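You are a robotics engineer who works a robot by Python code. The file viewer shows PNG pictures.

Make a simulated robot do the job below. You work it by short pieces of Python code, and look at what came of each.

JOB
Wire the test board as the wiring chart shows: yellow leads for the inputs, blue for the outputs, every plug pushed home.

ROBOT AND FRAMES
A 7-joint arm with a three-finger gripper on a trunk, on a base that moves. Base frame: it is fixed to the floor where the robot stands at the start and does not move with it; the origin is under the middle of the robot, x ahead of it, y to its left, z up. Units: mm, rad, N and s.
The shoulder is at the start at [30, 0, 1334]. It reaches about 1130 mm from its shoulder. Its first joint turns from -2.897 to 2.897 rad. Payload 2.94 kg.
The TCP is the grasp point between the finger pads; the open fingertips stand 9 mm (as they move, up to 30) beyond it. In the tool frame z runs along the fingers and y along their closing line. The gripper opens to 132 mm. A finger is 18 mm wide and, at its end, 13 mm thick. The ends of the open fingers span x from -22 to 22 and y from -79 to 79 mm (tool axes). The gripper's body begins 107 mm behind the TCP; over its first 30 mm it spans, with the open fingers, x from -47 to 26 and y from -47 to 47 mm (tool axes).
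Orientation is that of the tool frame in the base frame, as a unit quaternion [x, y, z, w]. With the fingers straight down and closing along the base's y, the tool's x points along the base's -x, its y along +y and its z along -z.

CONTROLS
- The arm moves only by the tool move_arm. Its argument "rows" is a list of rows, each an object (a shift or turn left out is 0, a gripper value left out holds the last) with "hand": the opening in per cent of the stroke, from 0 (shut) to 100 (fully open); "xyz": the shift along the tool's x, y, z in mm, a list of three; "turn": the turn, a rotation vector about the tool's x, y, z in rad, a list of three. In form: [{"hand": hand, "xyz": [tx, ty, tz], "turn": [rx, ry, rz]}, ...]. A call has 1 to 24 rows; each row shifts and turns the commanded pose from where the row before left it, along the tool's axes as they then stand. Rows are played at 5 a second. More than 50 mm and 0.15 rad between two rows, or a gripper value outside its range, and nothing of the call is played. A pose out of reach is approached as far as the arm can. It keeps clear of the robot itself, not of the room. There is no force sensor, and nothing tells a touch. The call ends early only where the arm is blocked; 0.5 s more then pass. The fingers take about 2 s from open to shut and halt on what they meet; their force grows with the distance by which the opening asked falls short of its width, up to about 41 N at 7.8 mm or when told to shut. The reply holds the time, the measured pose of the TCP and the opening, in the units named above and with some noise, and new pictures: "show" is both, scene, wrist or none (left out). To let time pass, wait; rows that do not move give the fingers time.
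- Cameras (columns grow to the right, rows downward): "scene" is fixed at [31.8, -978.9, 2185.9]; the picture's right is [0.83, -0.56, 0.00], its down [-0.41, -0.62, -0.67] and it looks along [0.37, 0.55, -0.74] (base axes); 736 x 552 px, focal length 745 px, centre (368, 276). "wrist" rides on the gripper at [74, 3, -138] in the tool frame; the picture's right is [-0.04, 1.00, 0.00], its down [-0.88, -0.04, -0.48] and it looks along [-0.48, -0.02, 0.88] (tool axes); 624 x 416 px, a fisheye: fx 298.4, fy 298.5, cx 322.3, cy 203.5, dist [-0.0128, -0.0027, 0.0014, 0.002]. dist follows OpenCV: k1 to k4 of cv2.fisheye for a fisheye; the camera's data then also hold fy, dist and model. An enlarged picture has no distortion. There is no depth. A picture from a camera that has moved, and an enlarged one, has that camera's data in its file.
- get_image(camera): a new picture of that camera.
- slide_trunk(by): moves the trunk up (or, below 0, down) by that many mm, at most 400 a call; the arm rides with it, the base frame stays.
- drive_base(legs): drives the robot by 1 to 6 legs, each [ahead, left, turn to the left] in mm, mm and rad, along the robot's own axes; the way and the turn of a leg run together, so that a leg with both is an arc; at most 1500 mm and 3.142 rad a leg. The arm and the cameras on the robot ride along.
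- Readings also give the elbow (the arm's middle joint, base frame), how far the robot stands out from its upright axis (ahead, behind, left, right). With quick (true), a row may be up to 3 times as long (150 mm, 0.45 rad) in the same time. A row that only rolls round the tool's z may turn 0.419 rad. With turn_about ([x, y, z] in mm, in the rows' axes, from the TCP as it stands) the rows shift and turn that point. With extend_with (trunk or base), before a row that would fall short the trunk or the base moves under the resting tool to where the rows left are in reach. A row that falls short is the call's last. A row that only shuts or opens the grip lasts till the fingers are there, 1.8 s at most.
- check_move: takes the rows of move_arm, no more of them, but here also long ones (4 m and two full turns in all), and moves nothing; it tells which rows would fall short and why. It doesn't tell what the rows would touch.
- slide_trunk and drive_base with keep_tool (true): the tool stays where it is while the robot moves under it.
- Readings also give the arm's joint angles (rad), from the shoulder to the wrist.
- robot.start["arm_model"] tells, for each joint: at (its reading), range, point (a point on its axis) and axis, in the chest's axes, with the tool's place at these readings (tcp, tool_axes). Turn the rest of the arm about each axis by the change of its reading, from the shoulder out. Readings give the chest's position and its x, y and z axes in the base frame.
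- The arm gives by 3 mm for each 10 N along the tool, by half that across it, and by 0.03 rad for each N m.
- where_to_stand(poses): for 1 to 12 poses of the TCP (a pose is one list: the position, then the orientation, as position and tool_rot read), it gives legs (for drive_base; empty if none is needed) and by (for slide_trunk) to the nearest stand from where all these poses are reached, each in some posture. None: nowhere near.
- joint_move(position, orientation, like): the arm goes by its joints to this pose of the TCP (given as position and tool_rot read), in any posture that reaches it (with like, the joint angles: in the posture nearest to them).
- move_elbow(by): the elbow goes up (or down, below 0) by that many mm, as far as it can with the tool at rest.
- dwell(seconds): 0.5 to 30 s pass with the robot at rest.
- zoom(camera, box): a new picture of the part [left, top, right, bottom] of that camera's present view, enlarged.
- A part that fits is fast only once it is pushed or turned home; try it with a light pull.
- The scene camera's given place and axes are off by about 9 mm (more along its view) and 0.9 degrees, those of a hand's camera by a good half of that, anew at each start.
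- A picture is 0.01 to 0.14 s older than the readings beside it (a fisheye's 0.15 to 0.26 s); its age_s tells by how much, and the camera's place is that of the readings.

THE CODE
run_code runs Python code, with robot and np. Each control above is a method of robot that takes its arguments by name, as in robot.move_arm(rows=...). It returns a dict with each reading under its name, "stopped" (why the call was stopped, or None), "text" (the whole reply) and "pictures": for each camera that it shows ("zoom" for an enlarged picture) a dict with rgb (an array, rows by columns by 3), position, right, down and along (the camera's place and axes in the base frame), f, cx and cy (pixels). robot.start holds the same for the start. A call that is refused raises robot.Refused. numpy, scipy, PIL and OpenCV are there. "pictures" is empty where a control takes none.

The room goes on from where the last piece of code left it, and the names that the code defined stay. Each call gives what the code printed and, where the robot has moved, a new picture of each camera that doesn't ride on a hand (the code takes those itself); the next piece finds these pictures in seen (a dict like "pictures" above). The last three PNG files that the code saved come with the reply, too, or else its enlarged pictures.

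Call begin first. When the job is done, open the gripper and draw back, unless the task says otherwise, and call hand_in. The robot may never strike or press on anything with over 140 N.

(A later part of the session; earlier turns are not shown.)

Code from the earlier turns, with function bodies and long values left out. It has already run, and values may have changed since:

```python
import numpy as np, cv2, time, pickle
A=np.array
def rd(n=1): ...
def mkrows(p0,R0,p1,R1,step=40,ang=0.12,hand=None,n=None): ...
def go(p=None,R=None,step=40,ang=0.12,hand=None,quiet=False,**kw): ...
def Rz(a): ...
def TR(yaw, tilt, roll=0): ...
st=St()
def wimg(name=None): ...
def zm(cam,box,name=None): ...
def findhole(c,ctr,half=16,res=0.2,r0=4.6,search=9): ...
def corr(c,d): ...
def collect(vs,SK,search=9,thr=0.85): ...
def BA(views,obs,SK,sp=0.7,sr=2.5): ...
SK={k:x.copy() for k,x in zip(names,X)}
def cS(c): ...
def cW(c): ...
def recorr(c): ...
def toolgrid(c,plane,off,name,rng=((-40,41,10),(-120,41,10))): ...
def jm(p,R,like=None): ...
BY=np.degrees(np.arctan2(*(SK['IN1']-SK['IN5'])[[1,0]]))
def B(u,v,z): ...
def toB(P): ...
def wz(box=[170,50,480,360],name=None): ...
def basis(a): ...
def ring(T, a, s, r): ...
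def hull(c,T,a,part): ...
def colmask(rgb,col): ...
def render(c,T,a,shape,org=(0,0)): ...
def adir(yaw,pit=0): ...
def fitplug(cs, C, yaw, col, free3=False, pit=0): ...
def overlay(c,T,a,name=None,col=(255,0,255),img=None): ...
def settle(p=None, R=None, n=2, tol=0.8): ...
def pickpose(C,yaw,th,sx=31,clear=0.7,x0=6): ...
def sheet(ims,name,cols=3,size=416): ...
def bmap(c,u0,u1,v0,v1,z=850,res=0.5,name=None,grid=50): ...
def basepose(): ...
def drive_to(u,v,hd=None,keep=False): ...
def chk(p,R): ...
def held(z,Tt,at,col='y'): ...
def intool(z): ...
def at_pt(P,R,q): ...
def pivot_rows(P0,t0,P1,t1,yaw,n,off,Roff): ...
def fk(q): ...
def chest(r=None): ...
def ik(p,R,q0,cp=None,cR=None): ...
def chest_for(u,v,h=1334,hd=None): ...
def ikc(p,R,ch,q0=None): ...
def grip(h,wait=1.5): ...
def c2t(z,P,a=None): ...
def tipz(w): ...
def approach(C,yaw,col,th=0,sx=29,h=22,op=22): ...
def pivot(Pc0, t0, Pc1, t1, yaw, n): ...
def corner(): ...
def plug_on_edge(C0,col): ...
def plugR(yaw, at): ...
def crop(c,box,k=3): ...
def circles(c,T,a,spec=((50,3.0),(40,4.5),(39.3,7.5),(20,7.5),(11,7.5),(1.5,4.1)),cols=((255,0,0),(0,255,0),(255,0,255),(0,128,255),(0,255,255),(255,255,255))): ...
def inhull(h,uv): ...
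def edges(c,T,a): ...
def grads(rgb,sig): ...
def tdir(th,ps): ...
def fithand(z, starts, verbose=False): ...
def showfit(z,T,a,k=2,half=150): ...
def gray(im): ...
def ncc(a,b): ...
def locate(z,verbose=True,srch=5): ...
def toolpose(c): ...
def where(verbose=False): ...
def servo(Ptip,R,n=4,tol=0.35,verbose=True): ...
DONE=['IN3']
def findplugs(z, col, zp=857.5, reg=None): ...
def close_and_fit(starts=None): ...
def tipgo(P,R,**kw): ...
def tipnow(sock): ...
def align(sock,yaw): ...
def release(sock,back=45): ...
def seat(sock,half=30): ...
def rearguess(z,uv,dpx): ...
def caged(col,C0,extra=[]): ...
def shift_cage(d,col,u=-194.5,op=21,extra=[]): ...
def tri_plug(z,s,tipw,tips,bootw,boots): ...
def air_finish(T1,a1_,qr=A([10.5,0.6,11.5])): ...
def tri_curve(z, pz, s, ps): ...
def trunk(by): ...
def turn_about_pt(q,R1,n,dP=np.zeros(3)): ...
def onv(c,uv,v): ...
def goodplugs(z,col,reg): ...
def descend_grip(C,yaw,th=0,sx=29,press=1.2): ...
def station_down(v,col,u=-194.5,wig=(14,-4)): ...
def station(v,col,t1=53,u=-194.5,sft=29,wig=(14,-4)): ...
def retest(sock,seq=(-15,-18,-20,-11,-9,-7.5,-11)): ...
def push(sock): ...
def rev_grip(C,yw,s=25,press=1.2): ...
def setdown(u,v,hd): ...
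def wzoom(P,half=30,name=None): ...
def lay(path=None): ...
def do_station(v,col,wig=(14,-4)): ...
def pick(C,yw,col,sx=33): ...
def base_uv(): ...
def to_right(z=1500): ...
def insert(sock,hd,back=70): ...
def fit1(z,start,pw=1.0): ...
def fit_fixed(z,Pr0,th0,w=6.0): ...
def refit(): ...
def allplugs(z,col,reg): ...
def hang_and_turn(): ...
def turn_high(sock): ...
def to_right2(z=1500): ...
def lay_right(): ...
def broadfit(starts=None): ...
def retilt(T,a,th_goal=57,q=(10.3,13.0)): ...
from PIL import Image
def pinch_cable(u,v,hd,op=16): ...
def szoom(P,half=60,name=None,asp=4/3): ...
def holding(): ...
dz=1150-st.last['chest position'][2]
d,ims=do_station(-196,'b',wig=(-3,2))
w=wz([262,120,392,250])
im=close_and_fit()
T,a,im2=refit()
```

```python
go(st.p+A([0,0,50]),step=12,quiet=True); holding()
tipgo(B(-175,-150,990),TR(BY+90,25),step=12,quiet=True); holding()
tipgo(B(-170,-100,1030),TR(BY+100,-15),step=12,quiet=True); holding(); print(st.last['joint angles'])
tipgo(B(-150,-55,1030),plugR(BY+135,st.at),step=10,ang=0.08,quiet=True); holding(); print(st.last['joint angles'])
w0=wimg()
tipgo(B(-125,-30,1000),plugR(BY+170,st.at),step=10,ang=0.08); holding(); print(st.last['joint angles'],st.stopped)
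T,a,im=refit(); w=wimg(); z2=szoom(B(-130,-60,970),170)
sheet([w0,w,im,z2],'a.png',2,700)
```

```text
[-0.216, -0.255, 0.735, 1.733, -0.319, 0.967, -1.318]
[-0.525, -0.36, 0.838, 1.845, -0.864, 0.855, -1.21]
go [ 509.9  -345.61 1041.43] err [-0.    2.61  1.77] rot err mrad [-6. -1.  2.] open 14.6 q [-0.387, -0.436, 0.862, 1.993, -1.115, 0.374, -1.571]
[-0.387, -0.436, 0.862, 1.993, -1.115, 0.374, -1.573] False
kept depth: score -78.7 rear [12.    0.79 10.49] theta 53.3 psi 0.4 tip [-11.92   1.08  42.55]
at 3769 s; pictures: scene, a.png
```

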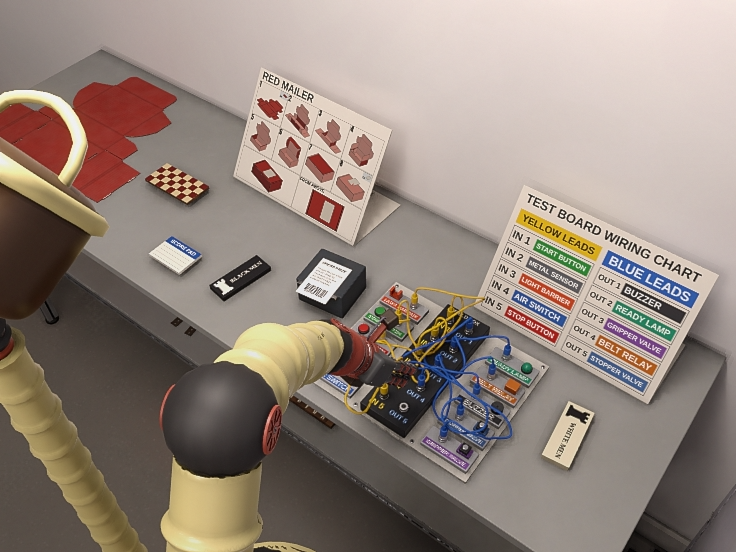

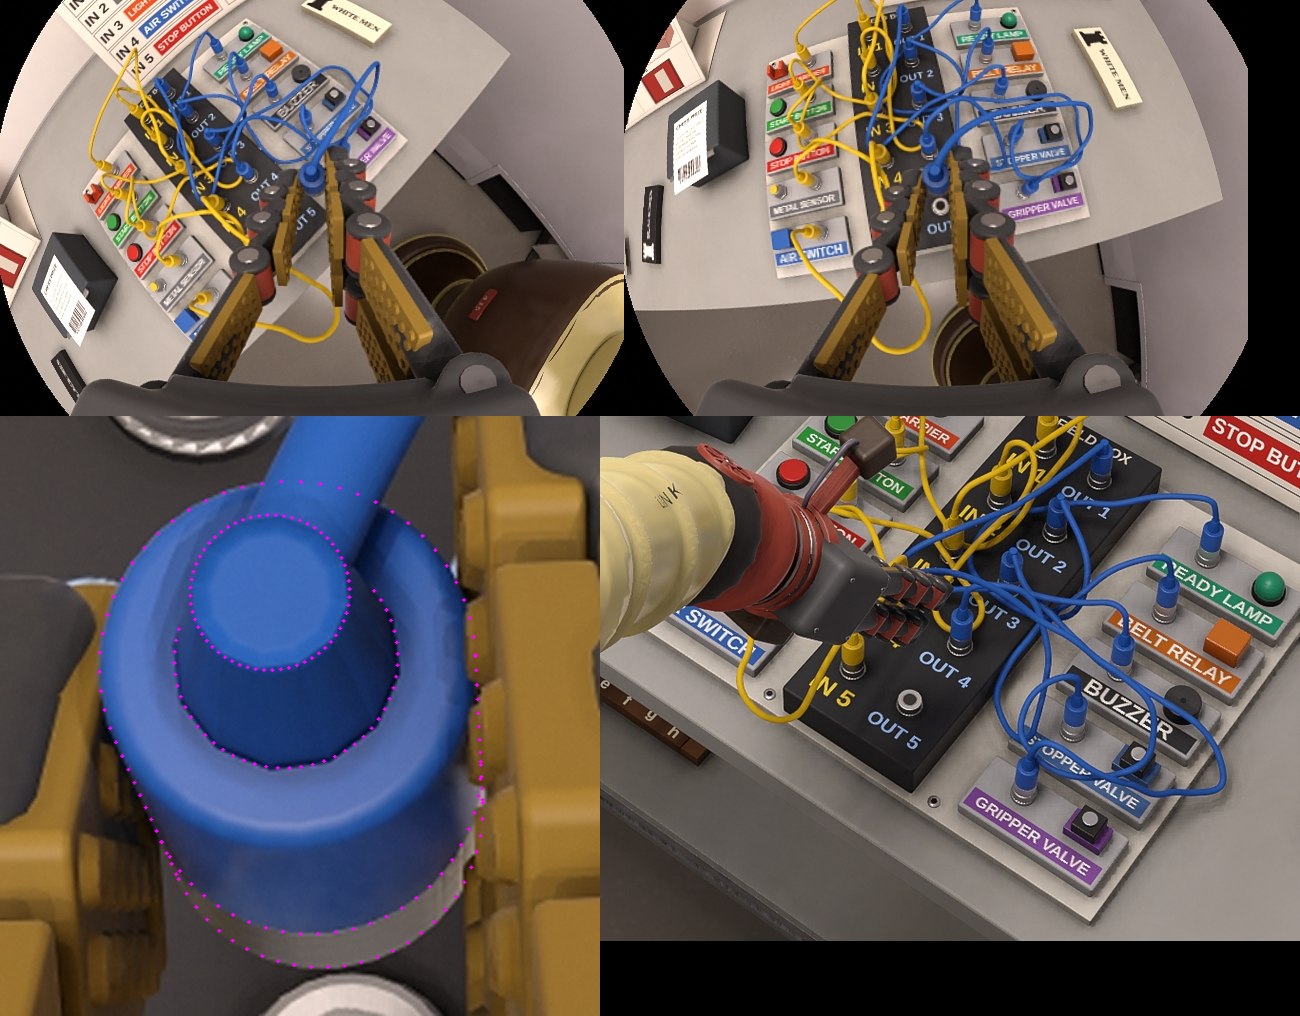

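```python
st.Tt,st.at=T,a
tipgo(B(-121,-27,955),plugR(BY+172,st.at),step=8); rd(1)
za=szoom(SK['OUT5']+A([0,0,35]),75)
tipgo(B(-120,-24,918),plugR(BY+174,st.at),step=8); rd(1)
z1=wz([232,90,422,280]); z2=szoom(SK['OUT5']+A([0,0,35]),75); T,a,im=refit()
sheet([za,z2,z1,im],'a.png',2,700)
```

```text
go [ 512.63 -342.22  996.23] err [1.67 3.12 0.97] rot err mrad [-3. -2.  3.] open 14.6 q [-0.374, -0.497, 1.087, 1.888, -1.302, 0.318, -1.41]
go [ 512.71 -339.61  959.23] err [-0.01  2.21  0.57] rot err mrad [ 2. -6. -1.] open 14.6 q [-0.365, -0.564, 1.285, 1.789, -1.433, 0.286, -1.307]
kept depth: score -77.3 rear [11.92  0.74 10.66] theta 53.2 psi 0.4 tip [-12.04   1.01  42.69]
at 3773 s; pictures: scene, a.png
```

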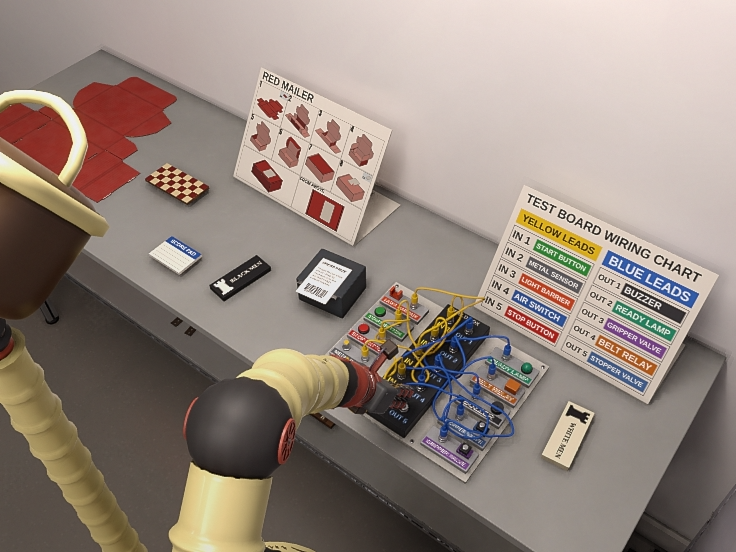

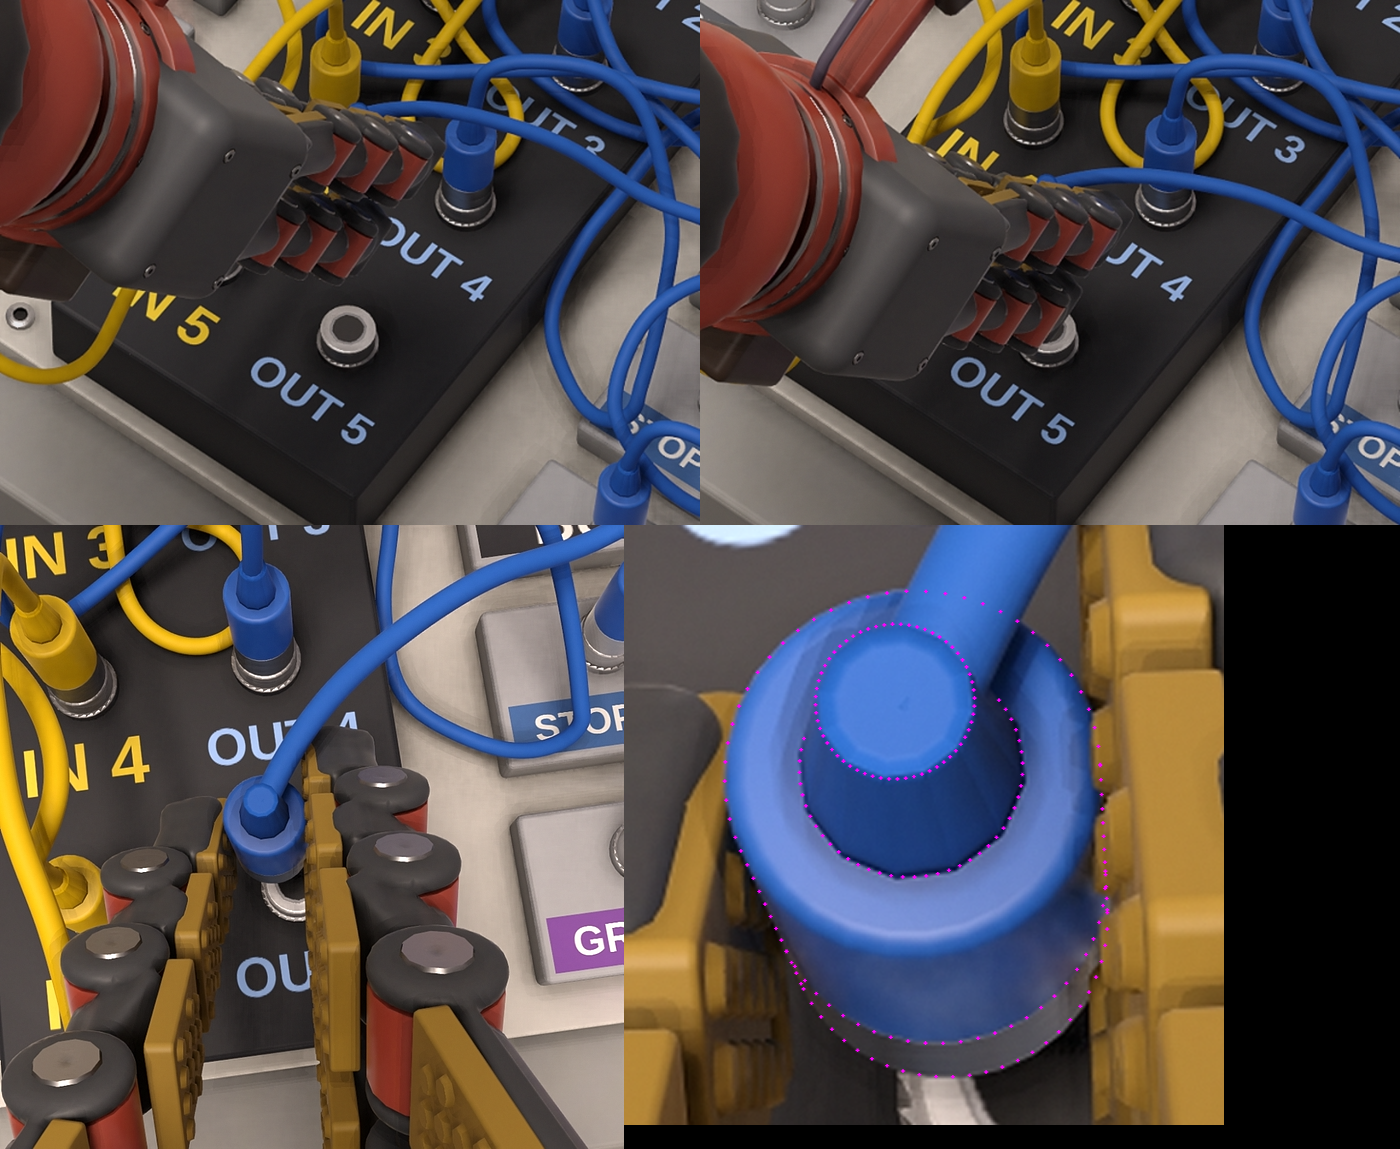

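```python
rows=mkrows(st.p,st.R,st.p-A([0,0,45]),st.R,n=5)
r=robot.check_move(rows=rows); print(r['text'][:600])
```

```text
every row is in reach
at 3773 s; pictures: scene
```

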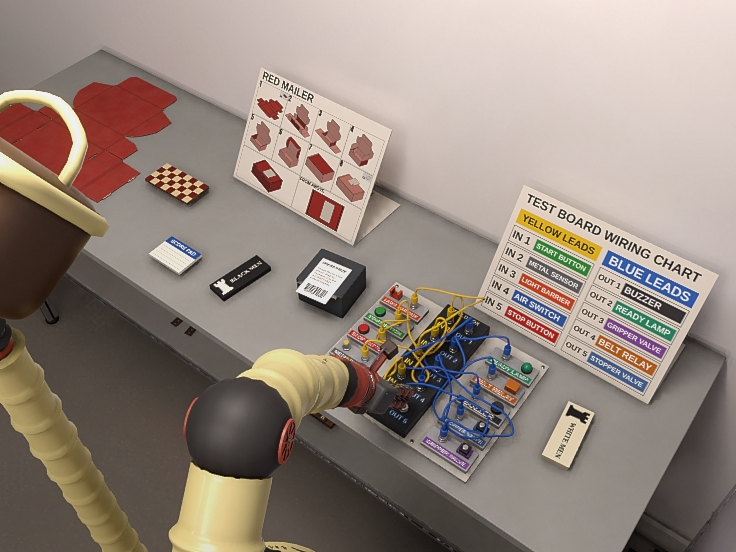

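```python
im=align('OUT5',BY+174)
z2=szoom(SK['OUT5']+A([0,0,20]),45); print(st.last['joint angles'])
ok=push('OUT5'); print(ok,st.last['joint angles'])
z3=szoom(SK['OUT5']+A([0,0,20]),45); z1=wz([262,120,392,250])
sheet([im,z2,z1,z3],'a.png',2,640)
```

```text
kept depth: score -77.2 rear [11.96  0.74 10.55] theta 53.2 psi 0.4 tip [-11.97   1.02  42.6 ]
aligned [ 0.7  -0.16 -0.03]
[-0.356, -0.585, 1.356, 1.752, -1.473, 0.281, -1.274]
[(0, [-0.1, -0.5, 0.1]), (-3, [0.3, 0.1, -1.4]), (-6, [0.3, 0.1, -3.0]), (-9, [0.3, 0.2, -5.4]), (-12, [0.3, 0.2, -6.6]), (-15, [0.3, 0.1, -10.8]), (-18, [0.3, 0.2, -10.9])]
kept depth: score -78.2 rear [12.11  0.72 10.69] theta 52.3 psi 0.5 tip [-12.37   1.04  42.32]
home -10.9, under pull -10.7, pushed again -10.8, rest -10.8, slip 0.0
True [-0.354, -0.606, 1.417, 1.716, -1.48, 0.279, -1.267]
at 3790 s; pictures: scene, a.png
```

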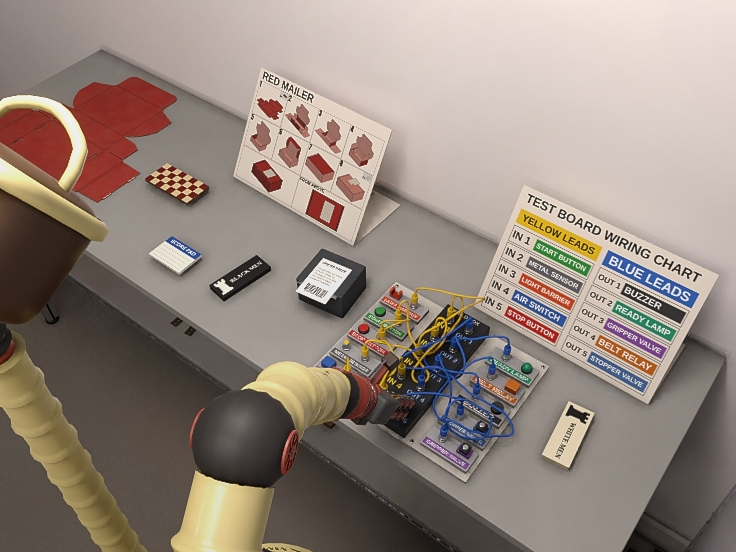

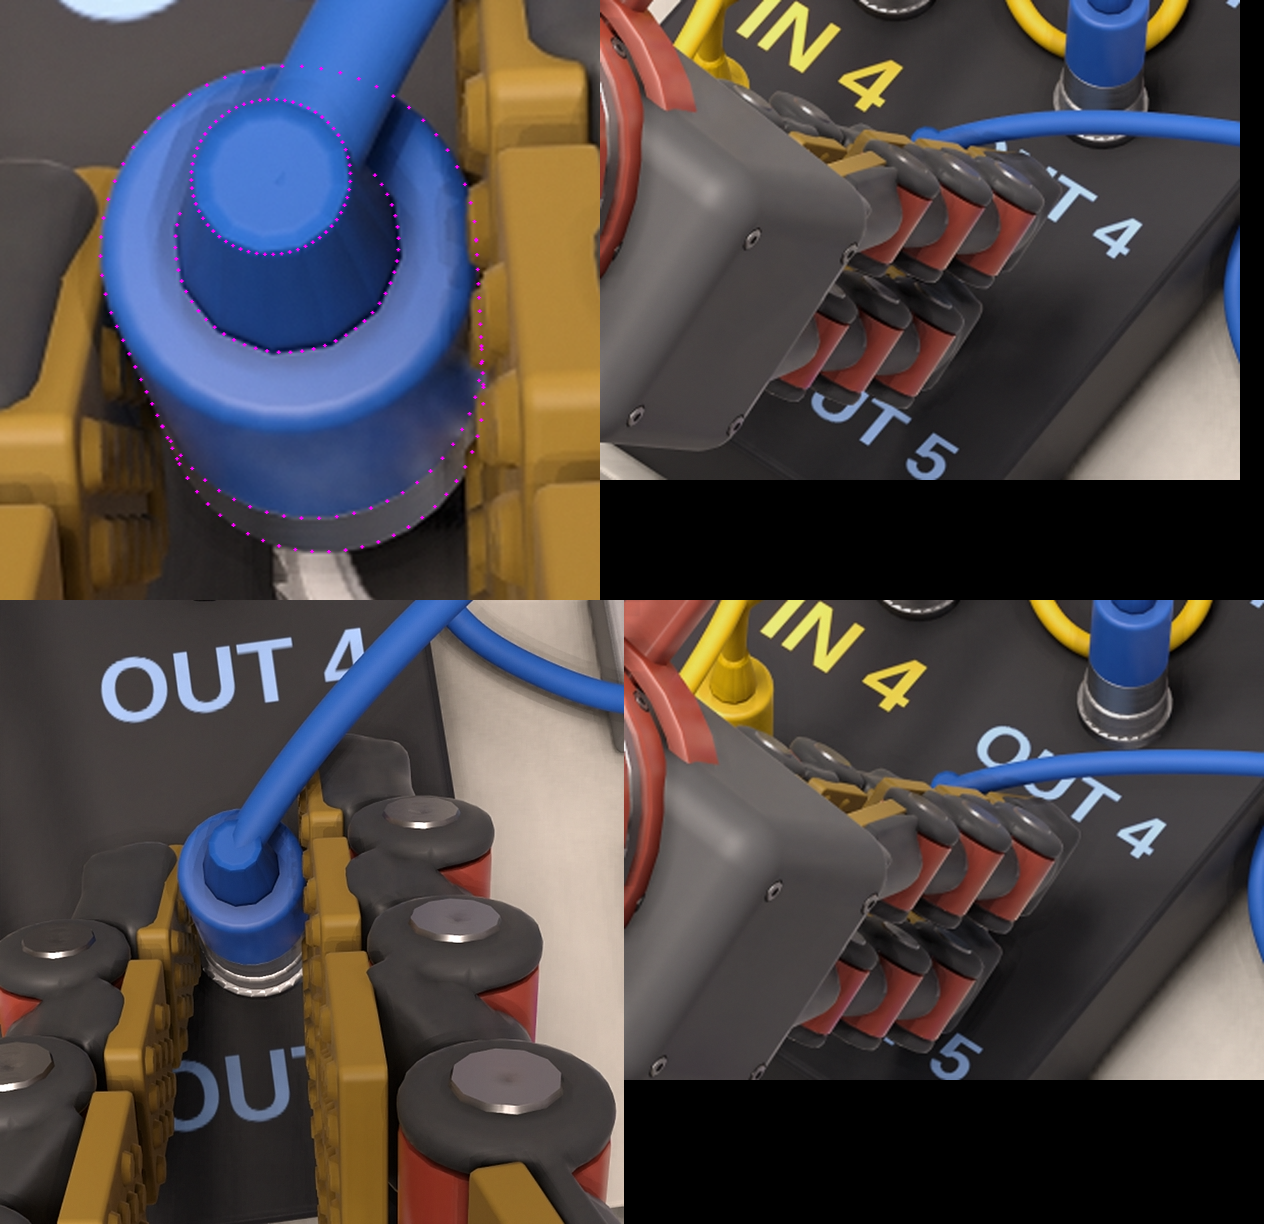

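```python
release('OUT5',35); print(toB(rd(1)[0]),toB(st.p),st.last['joint angles'])
go(st.p+A([0,0,110]),step=15); w0=wimg()
go(B(-150,-40,1180),TR(BY+120,-25),step=15,ang=0.08)
go(B(-120,-40,1200),TR(BY+90,0),step=15,ang=0.08)
sheet([w0,wimg()],'a.png',2,640); print(len(DONE))
```

```text
[-158.44  -21.05  955.3 ] [-158.05  -24.13  954.64] [-0.389, -0.627, 1.29, 1.85, -1.414, 0.3, -1.307]
go [ 492.35 -349.1  1064.64] err [-2.15  1.   -0.24] rot err mrad [-3. -2.  2.] open 25.5 q [-0.384, -0.442, 0.712, 2.124, -1.072, 0.335, -1.672]
go [ 505.   -361.61 1180.  ] err [-0.9   3.91 -0.2 ] rot err mrad [-5. -4.  3.] open 25.5 q [-0.428, -0.175, 0.419, 1.801, -0.494, 1.107, -1.422]
go [ 533.46 -352.14 1200.  ] err [-1.96  4.64  3.  ] rot err mrad [-2. -3.  2.] open 25.5 q [-0.171, -0.054, 0.347, 1.628, -0.002, 1.216, -1.381]
20
at 3801 s; pictures: scene, a.png
```

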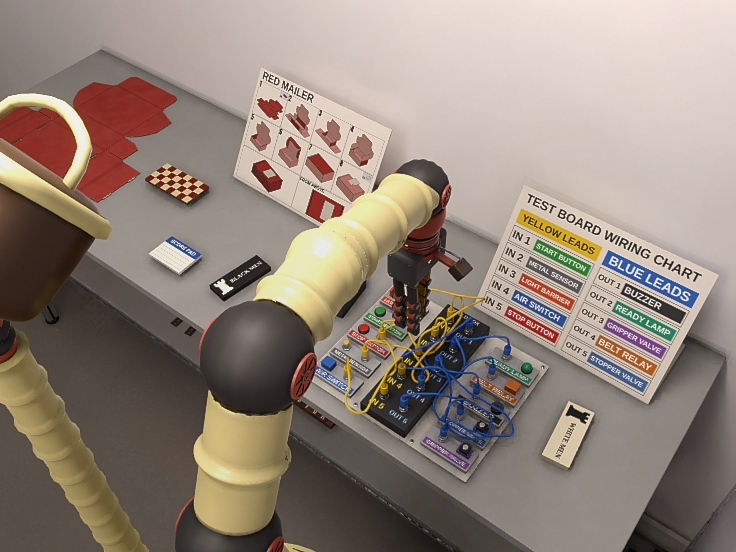

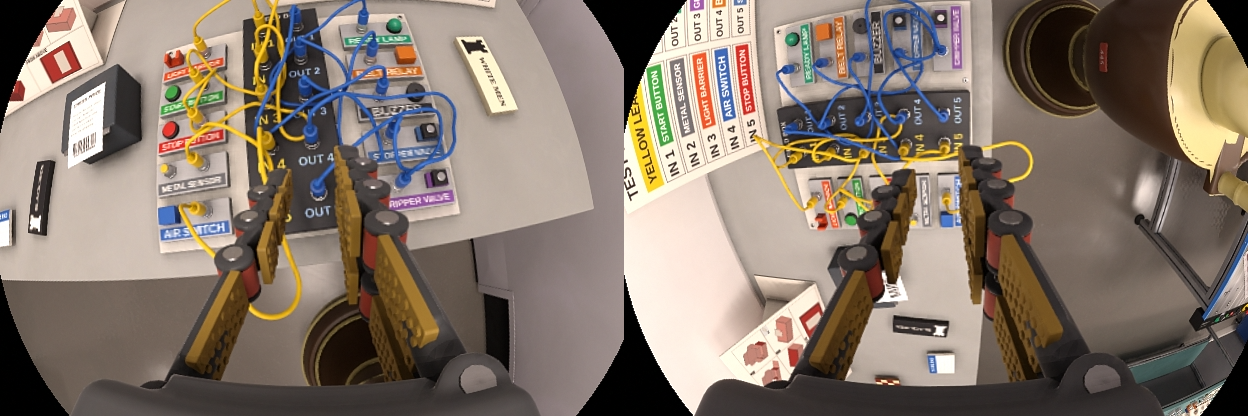

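```python
go(B(-150,-60,1300),TR(BY+60,0),step=20,quiet=True)
grip(100,2.0)
drive_to(-720,450,BY)
order=['IN1','IN2','IN3','IN4','IN5','START','METAL','LIGHT','AIR','STOP','OUT1','OUT2','OUT3','OUT4','OUT5','BUZZ','READY','GRIP','BELT','STOPPER']
from PIL import ImageDraw
ims=[]
for s in order:
    im=seat(s); im=im['rgb'] if isinstance(im,dict) else im
    h,w=im.shape[:2]; I=Image.fromarray(im[:, (w-h)//2:(w+h)//2] if w>h else im); ImageDraw.Draw(I).text((8,8),s,fill=(255,0,255),font_size=36); ims.append(np.asarray(I))
sheet(ims[:10],'a.png',5,380); sheet(ims[10:],'b.png',5,380)
z=szoom(B(30,0,920),270); Image.fromarray(z['rgb']).resize((1472,1104),Image.LANCZOS).save('c.png')
```

```text
base [-723.07  443.93    0.  ] 0.344 tool [-231.19  524.15 1300.5 ] moved [-261.56  528.59    0.5 ] [-0.143, -0.113, 0.255, 1.569, -0.003, 1.426, -0.881]
at 3811 s; pictures: scene, a.png, b.png, c.png
```

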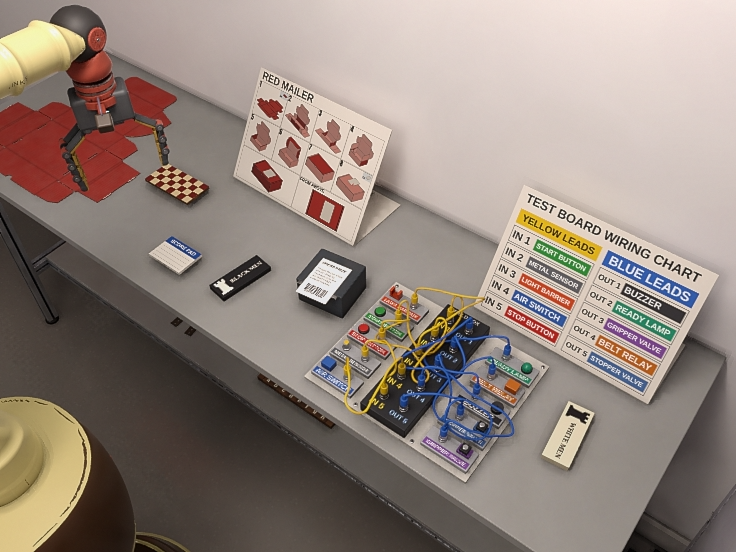

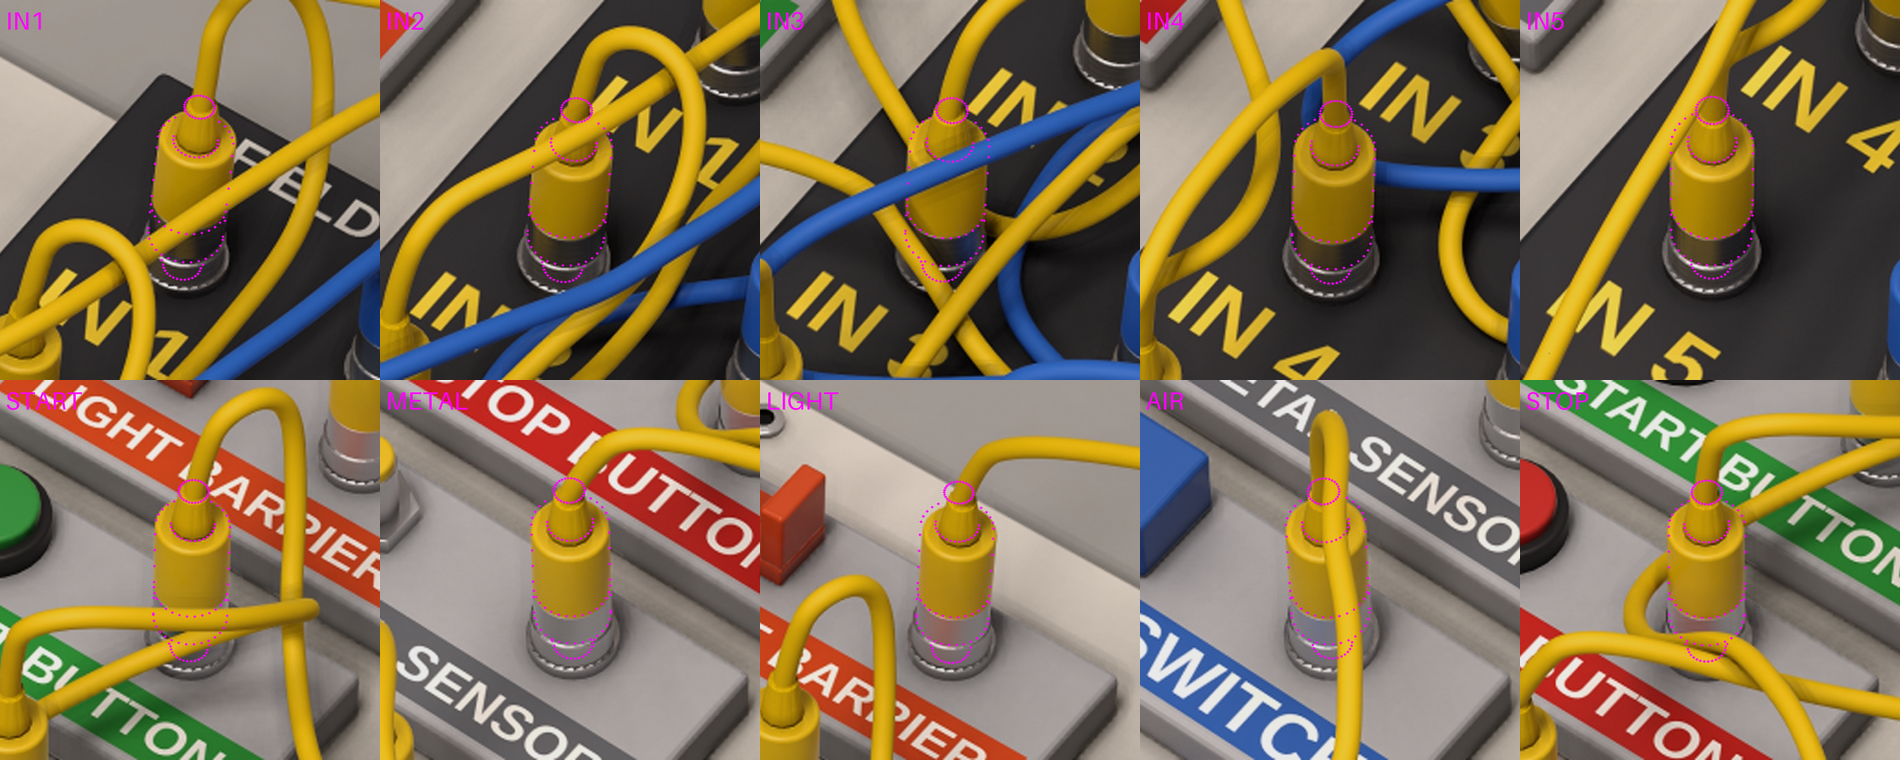

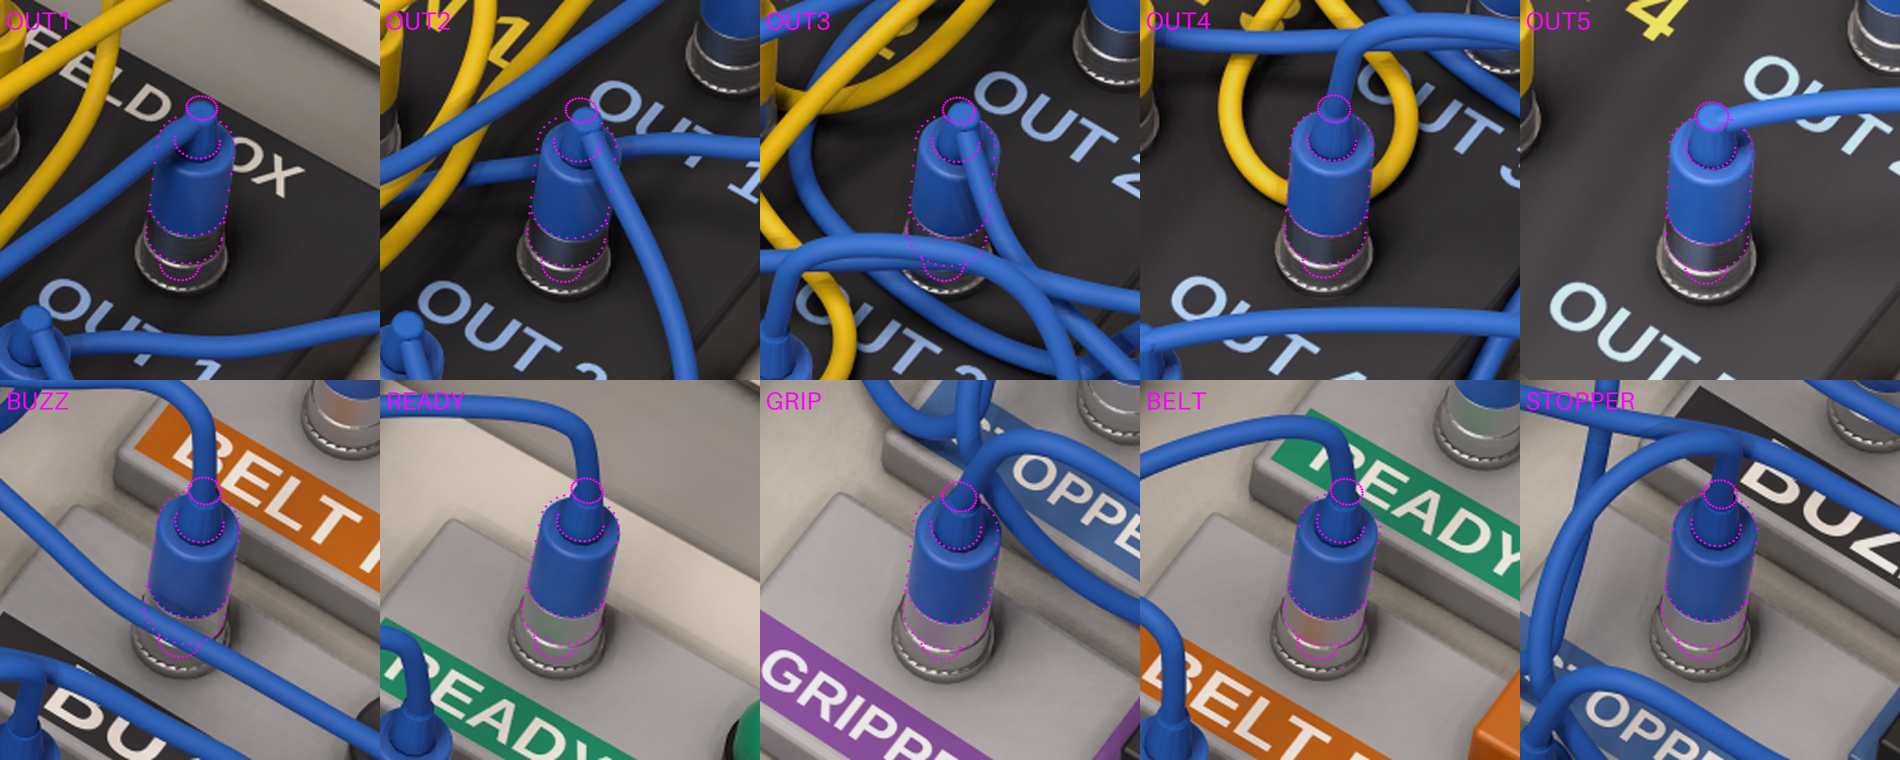

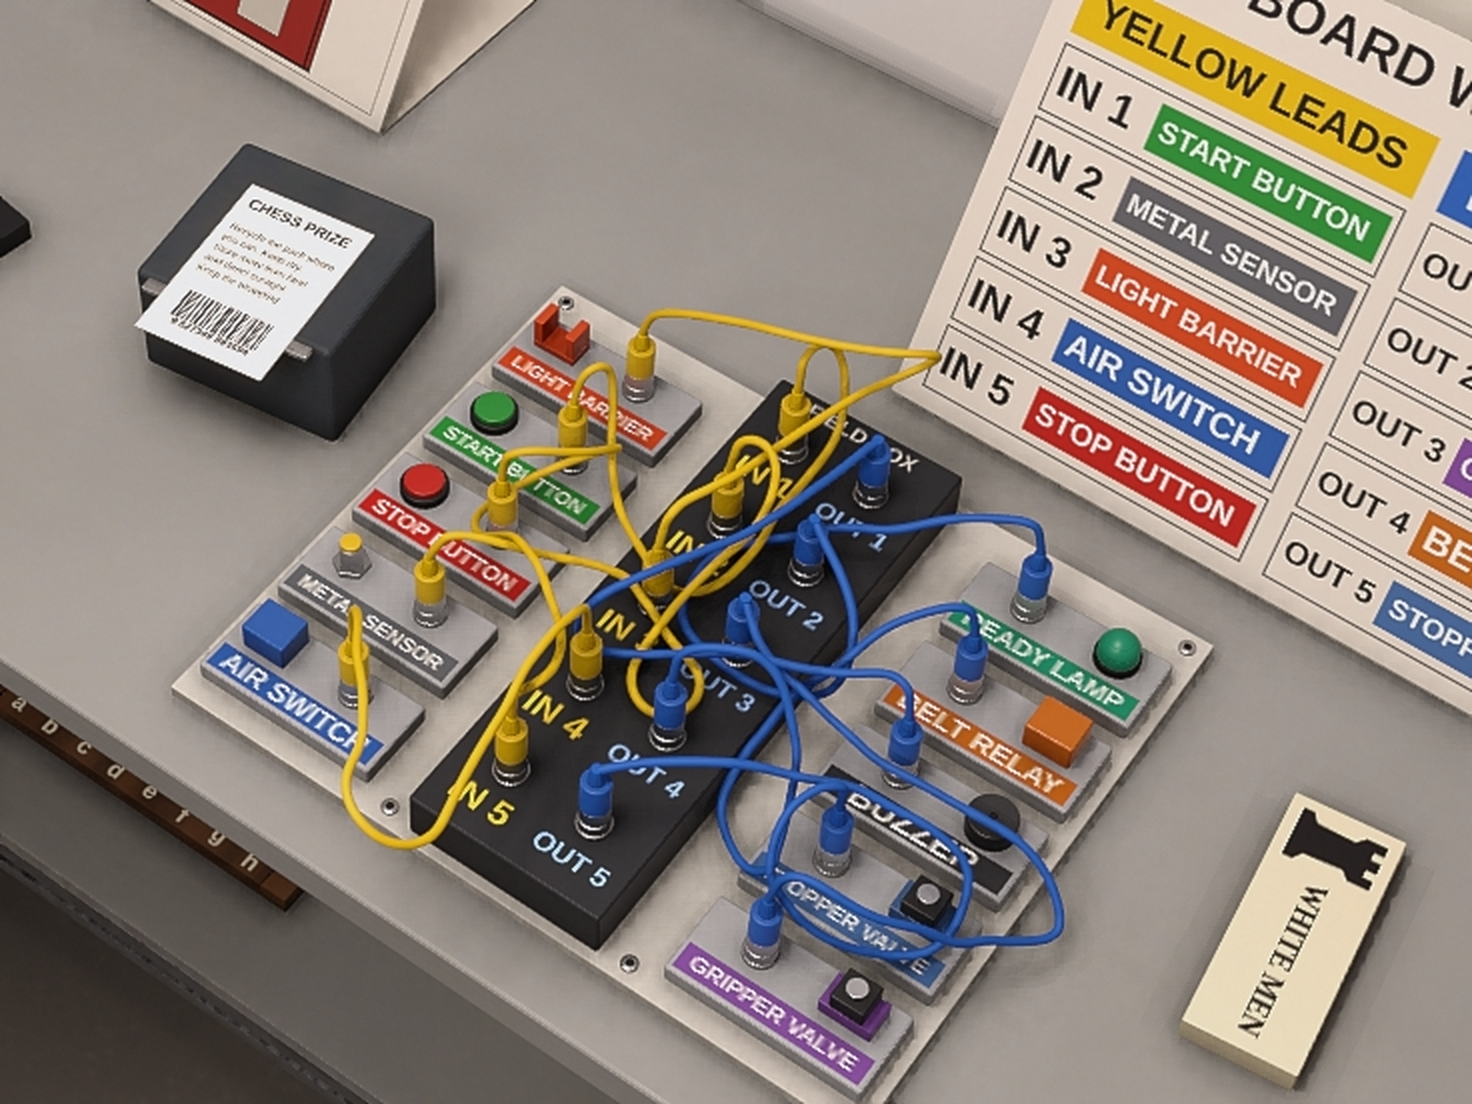

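```python
robot.dwell(seconds=3)
r=robot.zoom(camera='scene',box=[470,175,730,410]); Image.fromarray(r['pictures']['zoom']['rgb']).save('a.png')
now=robot.get_image(camera='scene')['pictures']['scene']['rgb']; s0=robot.start['pictures']['scene']['rgb']
bl=(0.5*now.astype(float)+0.5*s0).astype(np.uint8)
sheet([s0,bl],'b.png',2,736); print(rd(1)[2])
```

```text
132.0
at 3815 s; pictures: scene, a.png, b.png
```

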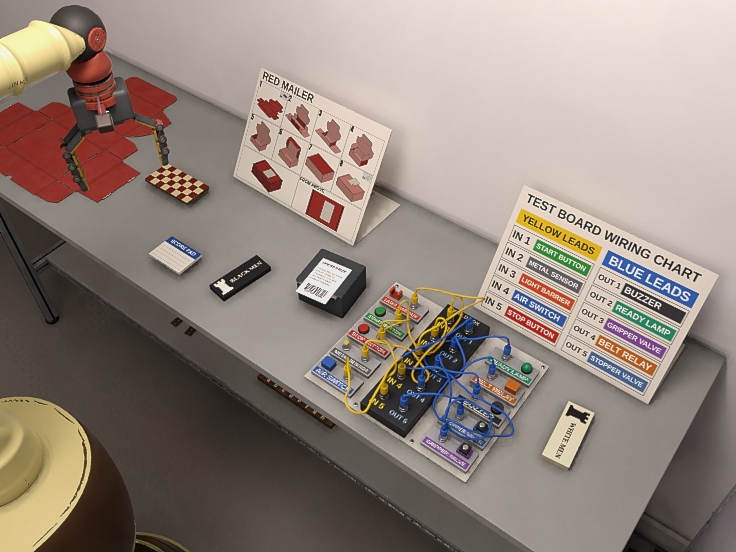

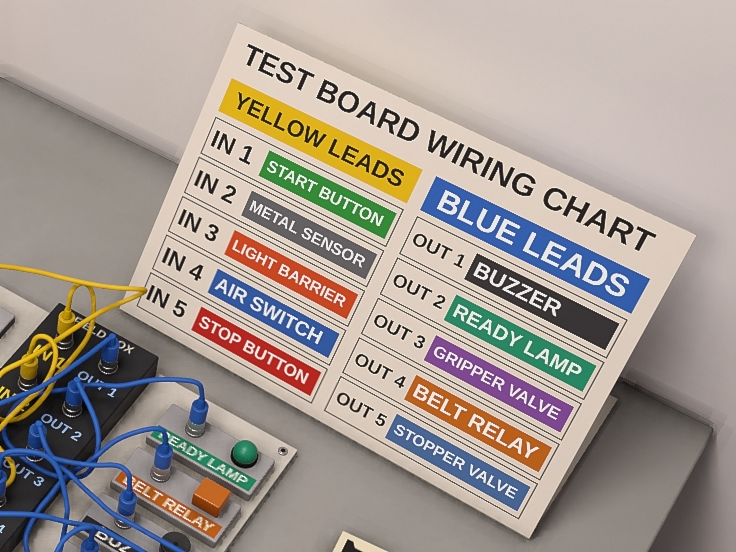

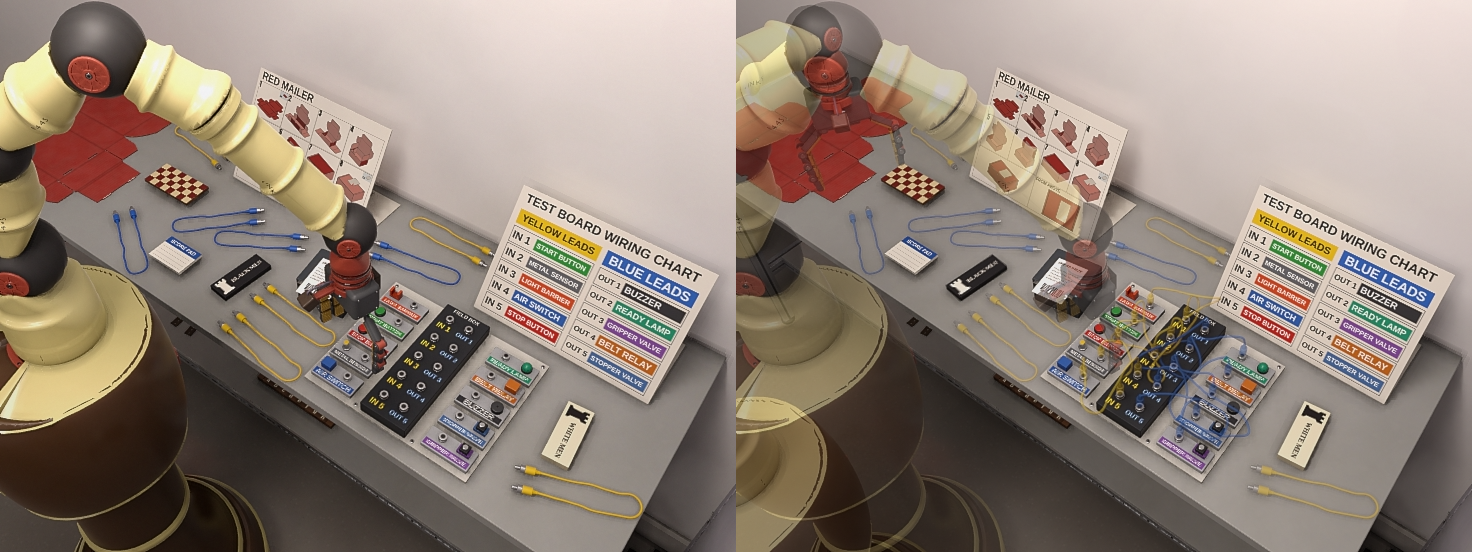

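Request:
hand_in()

```text
Handed in.
```

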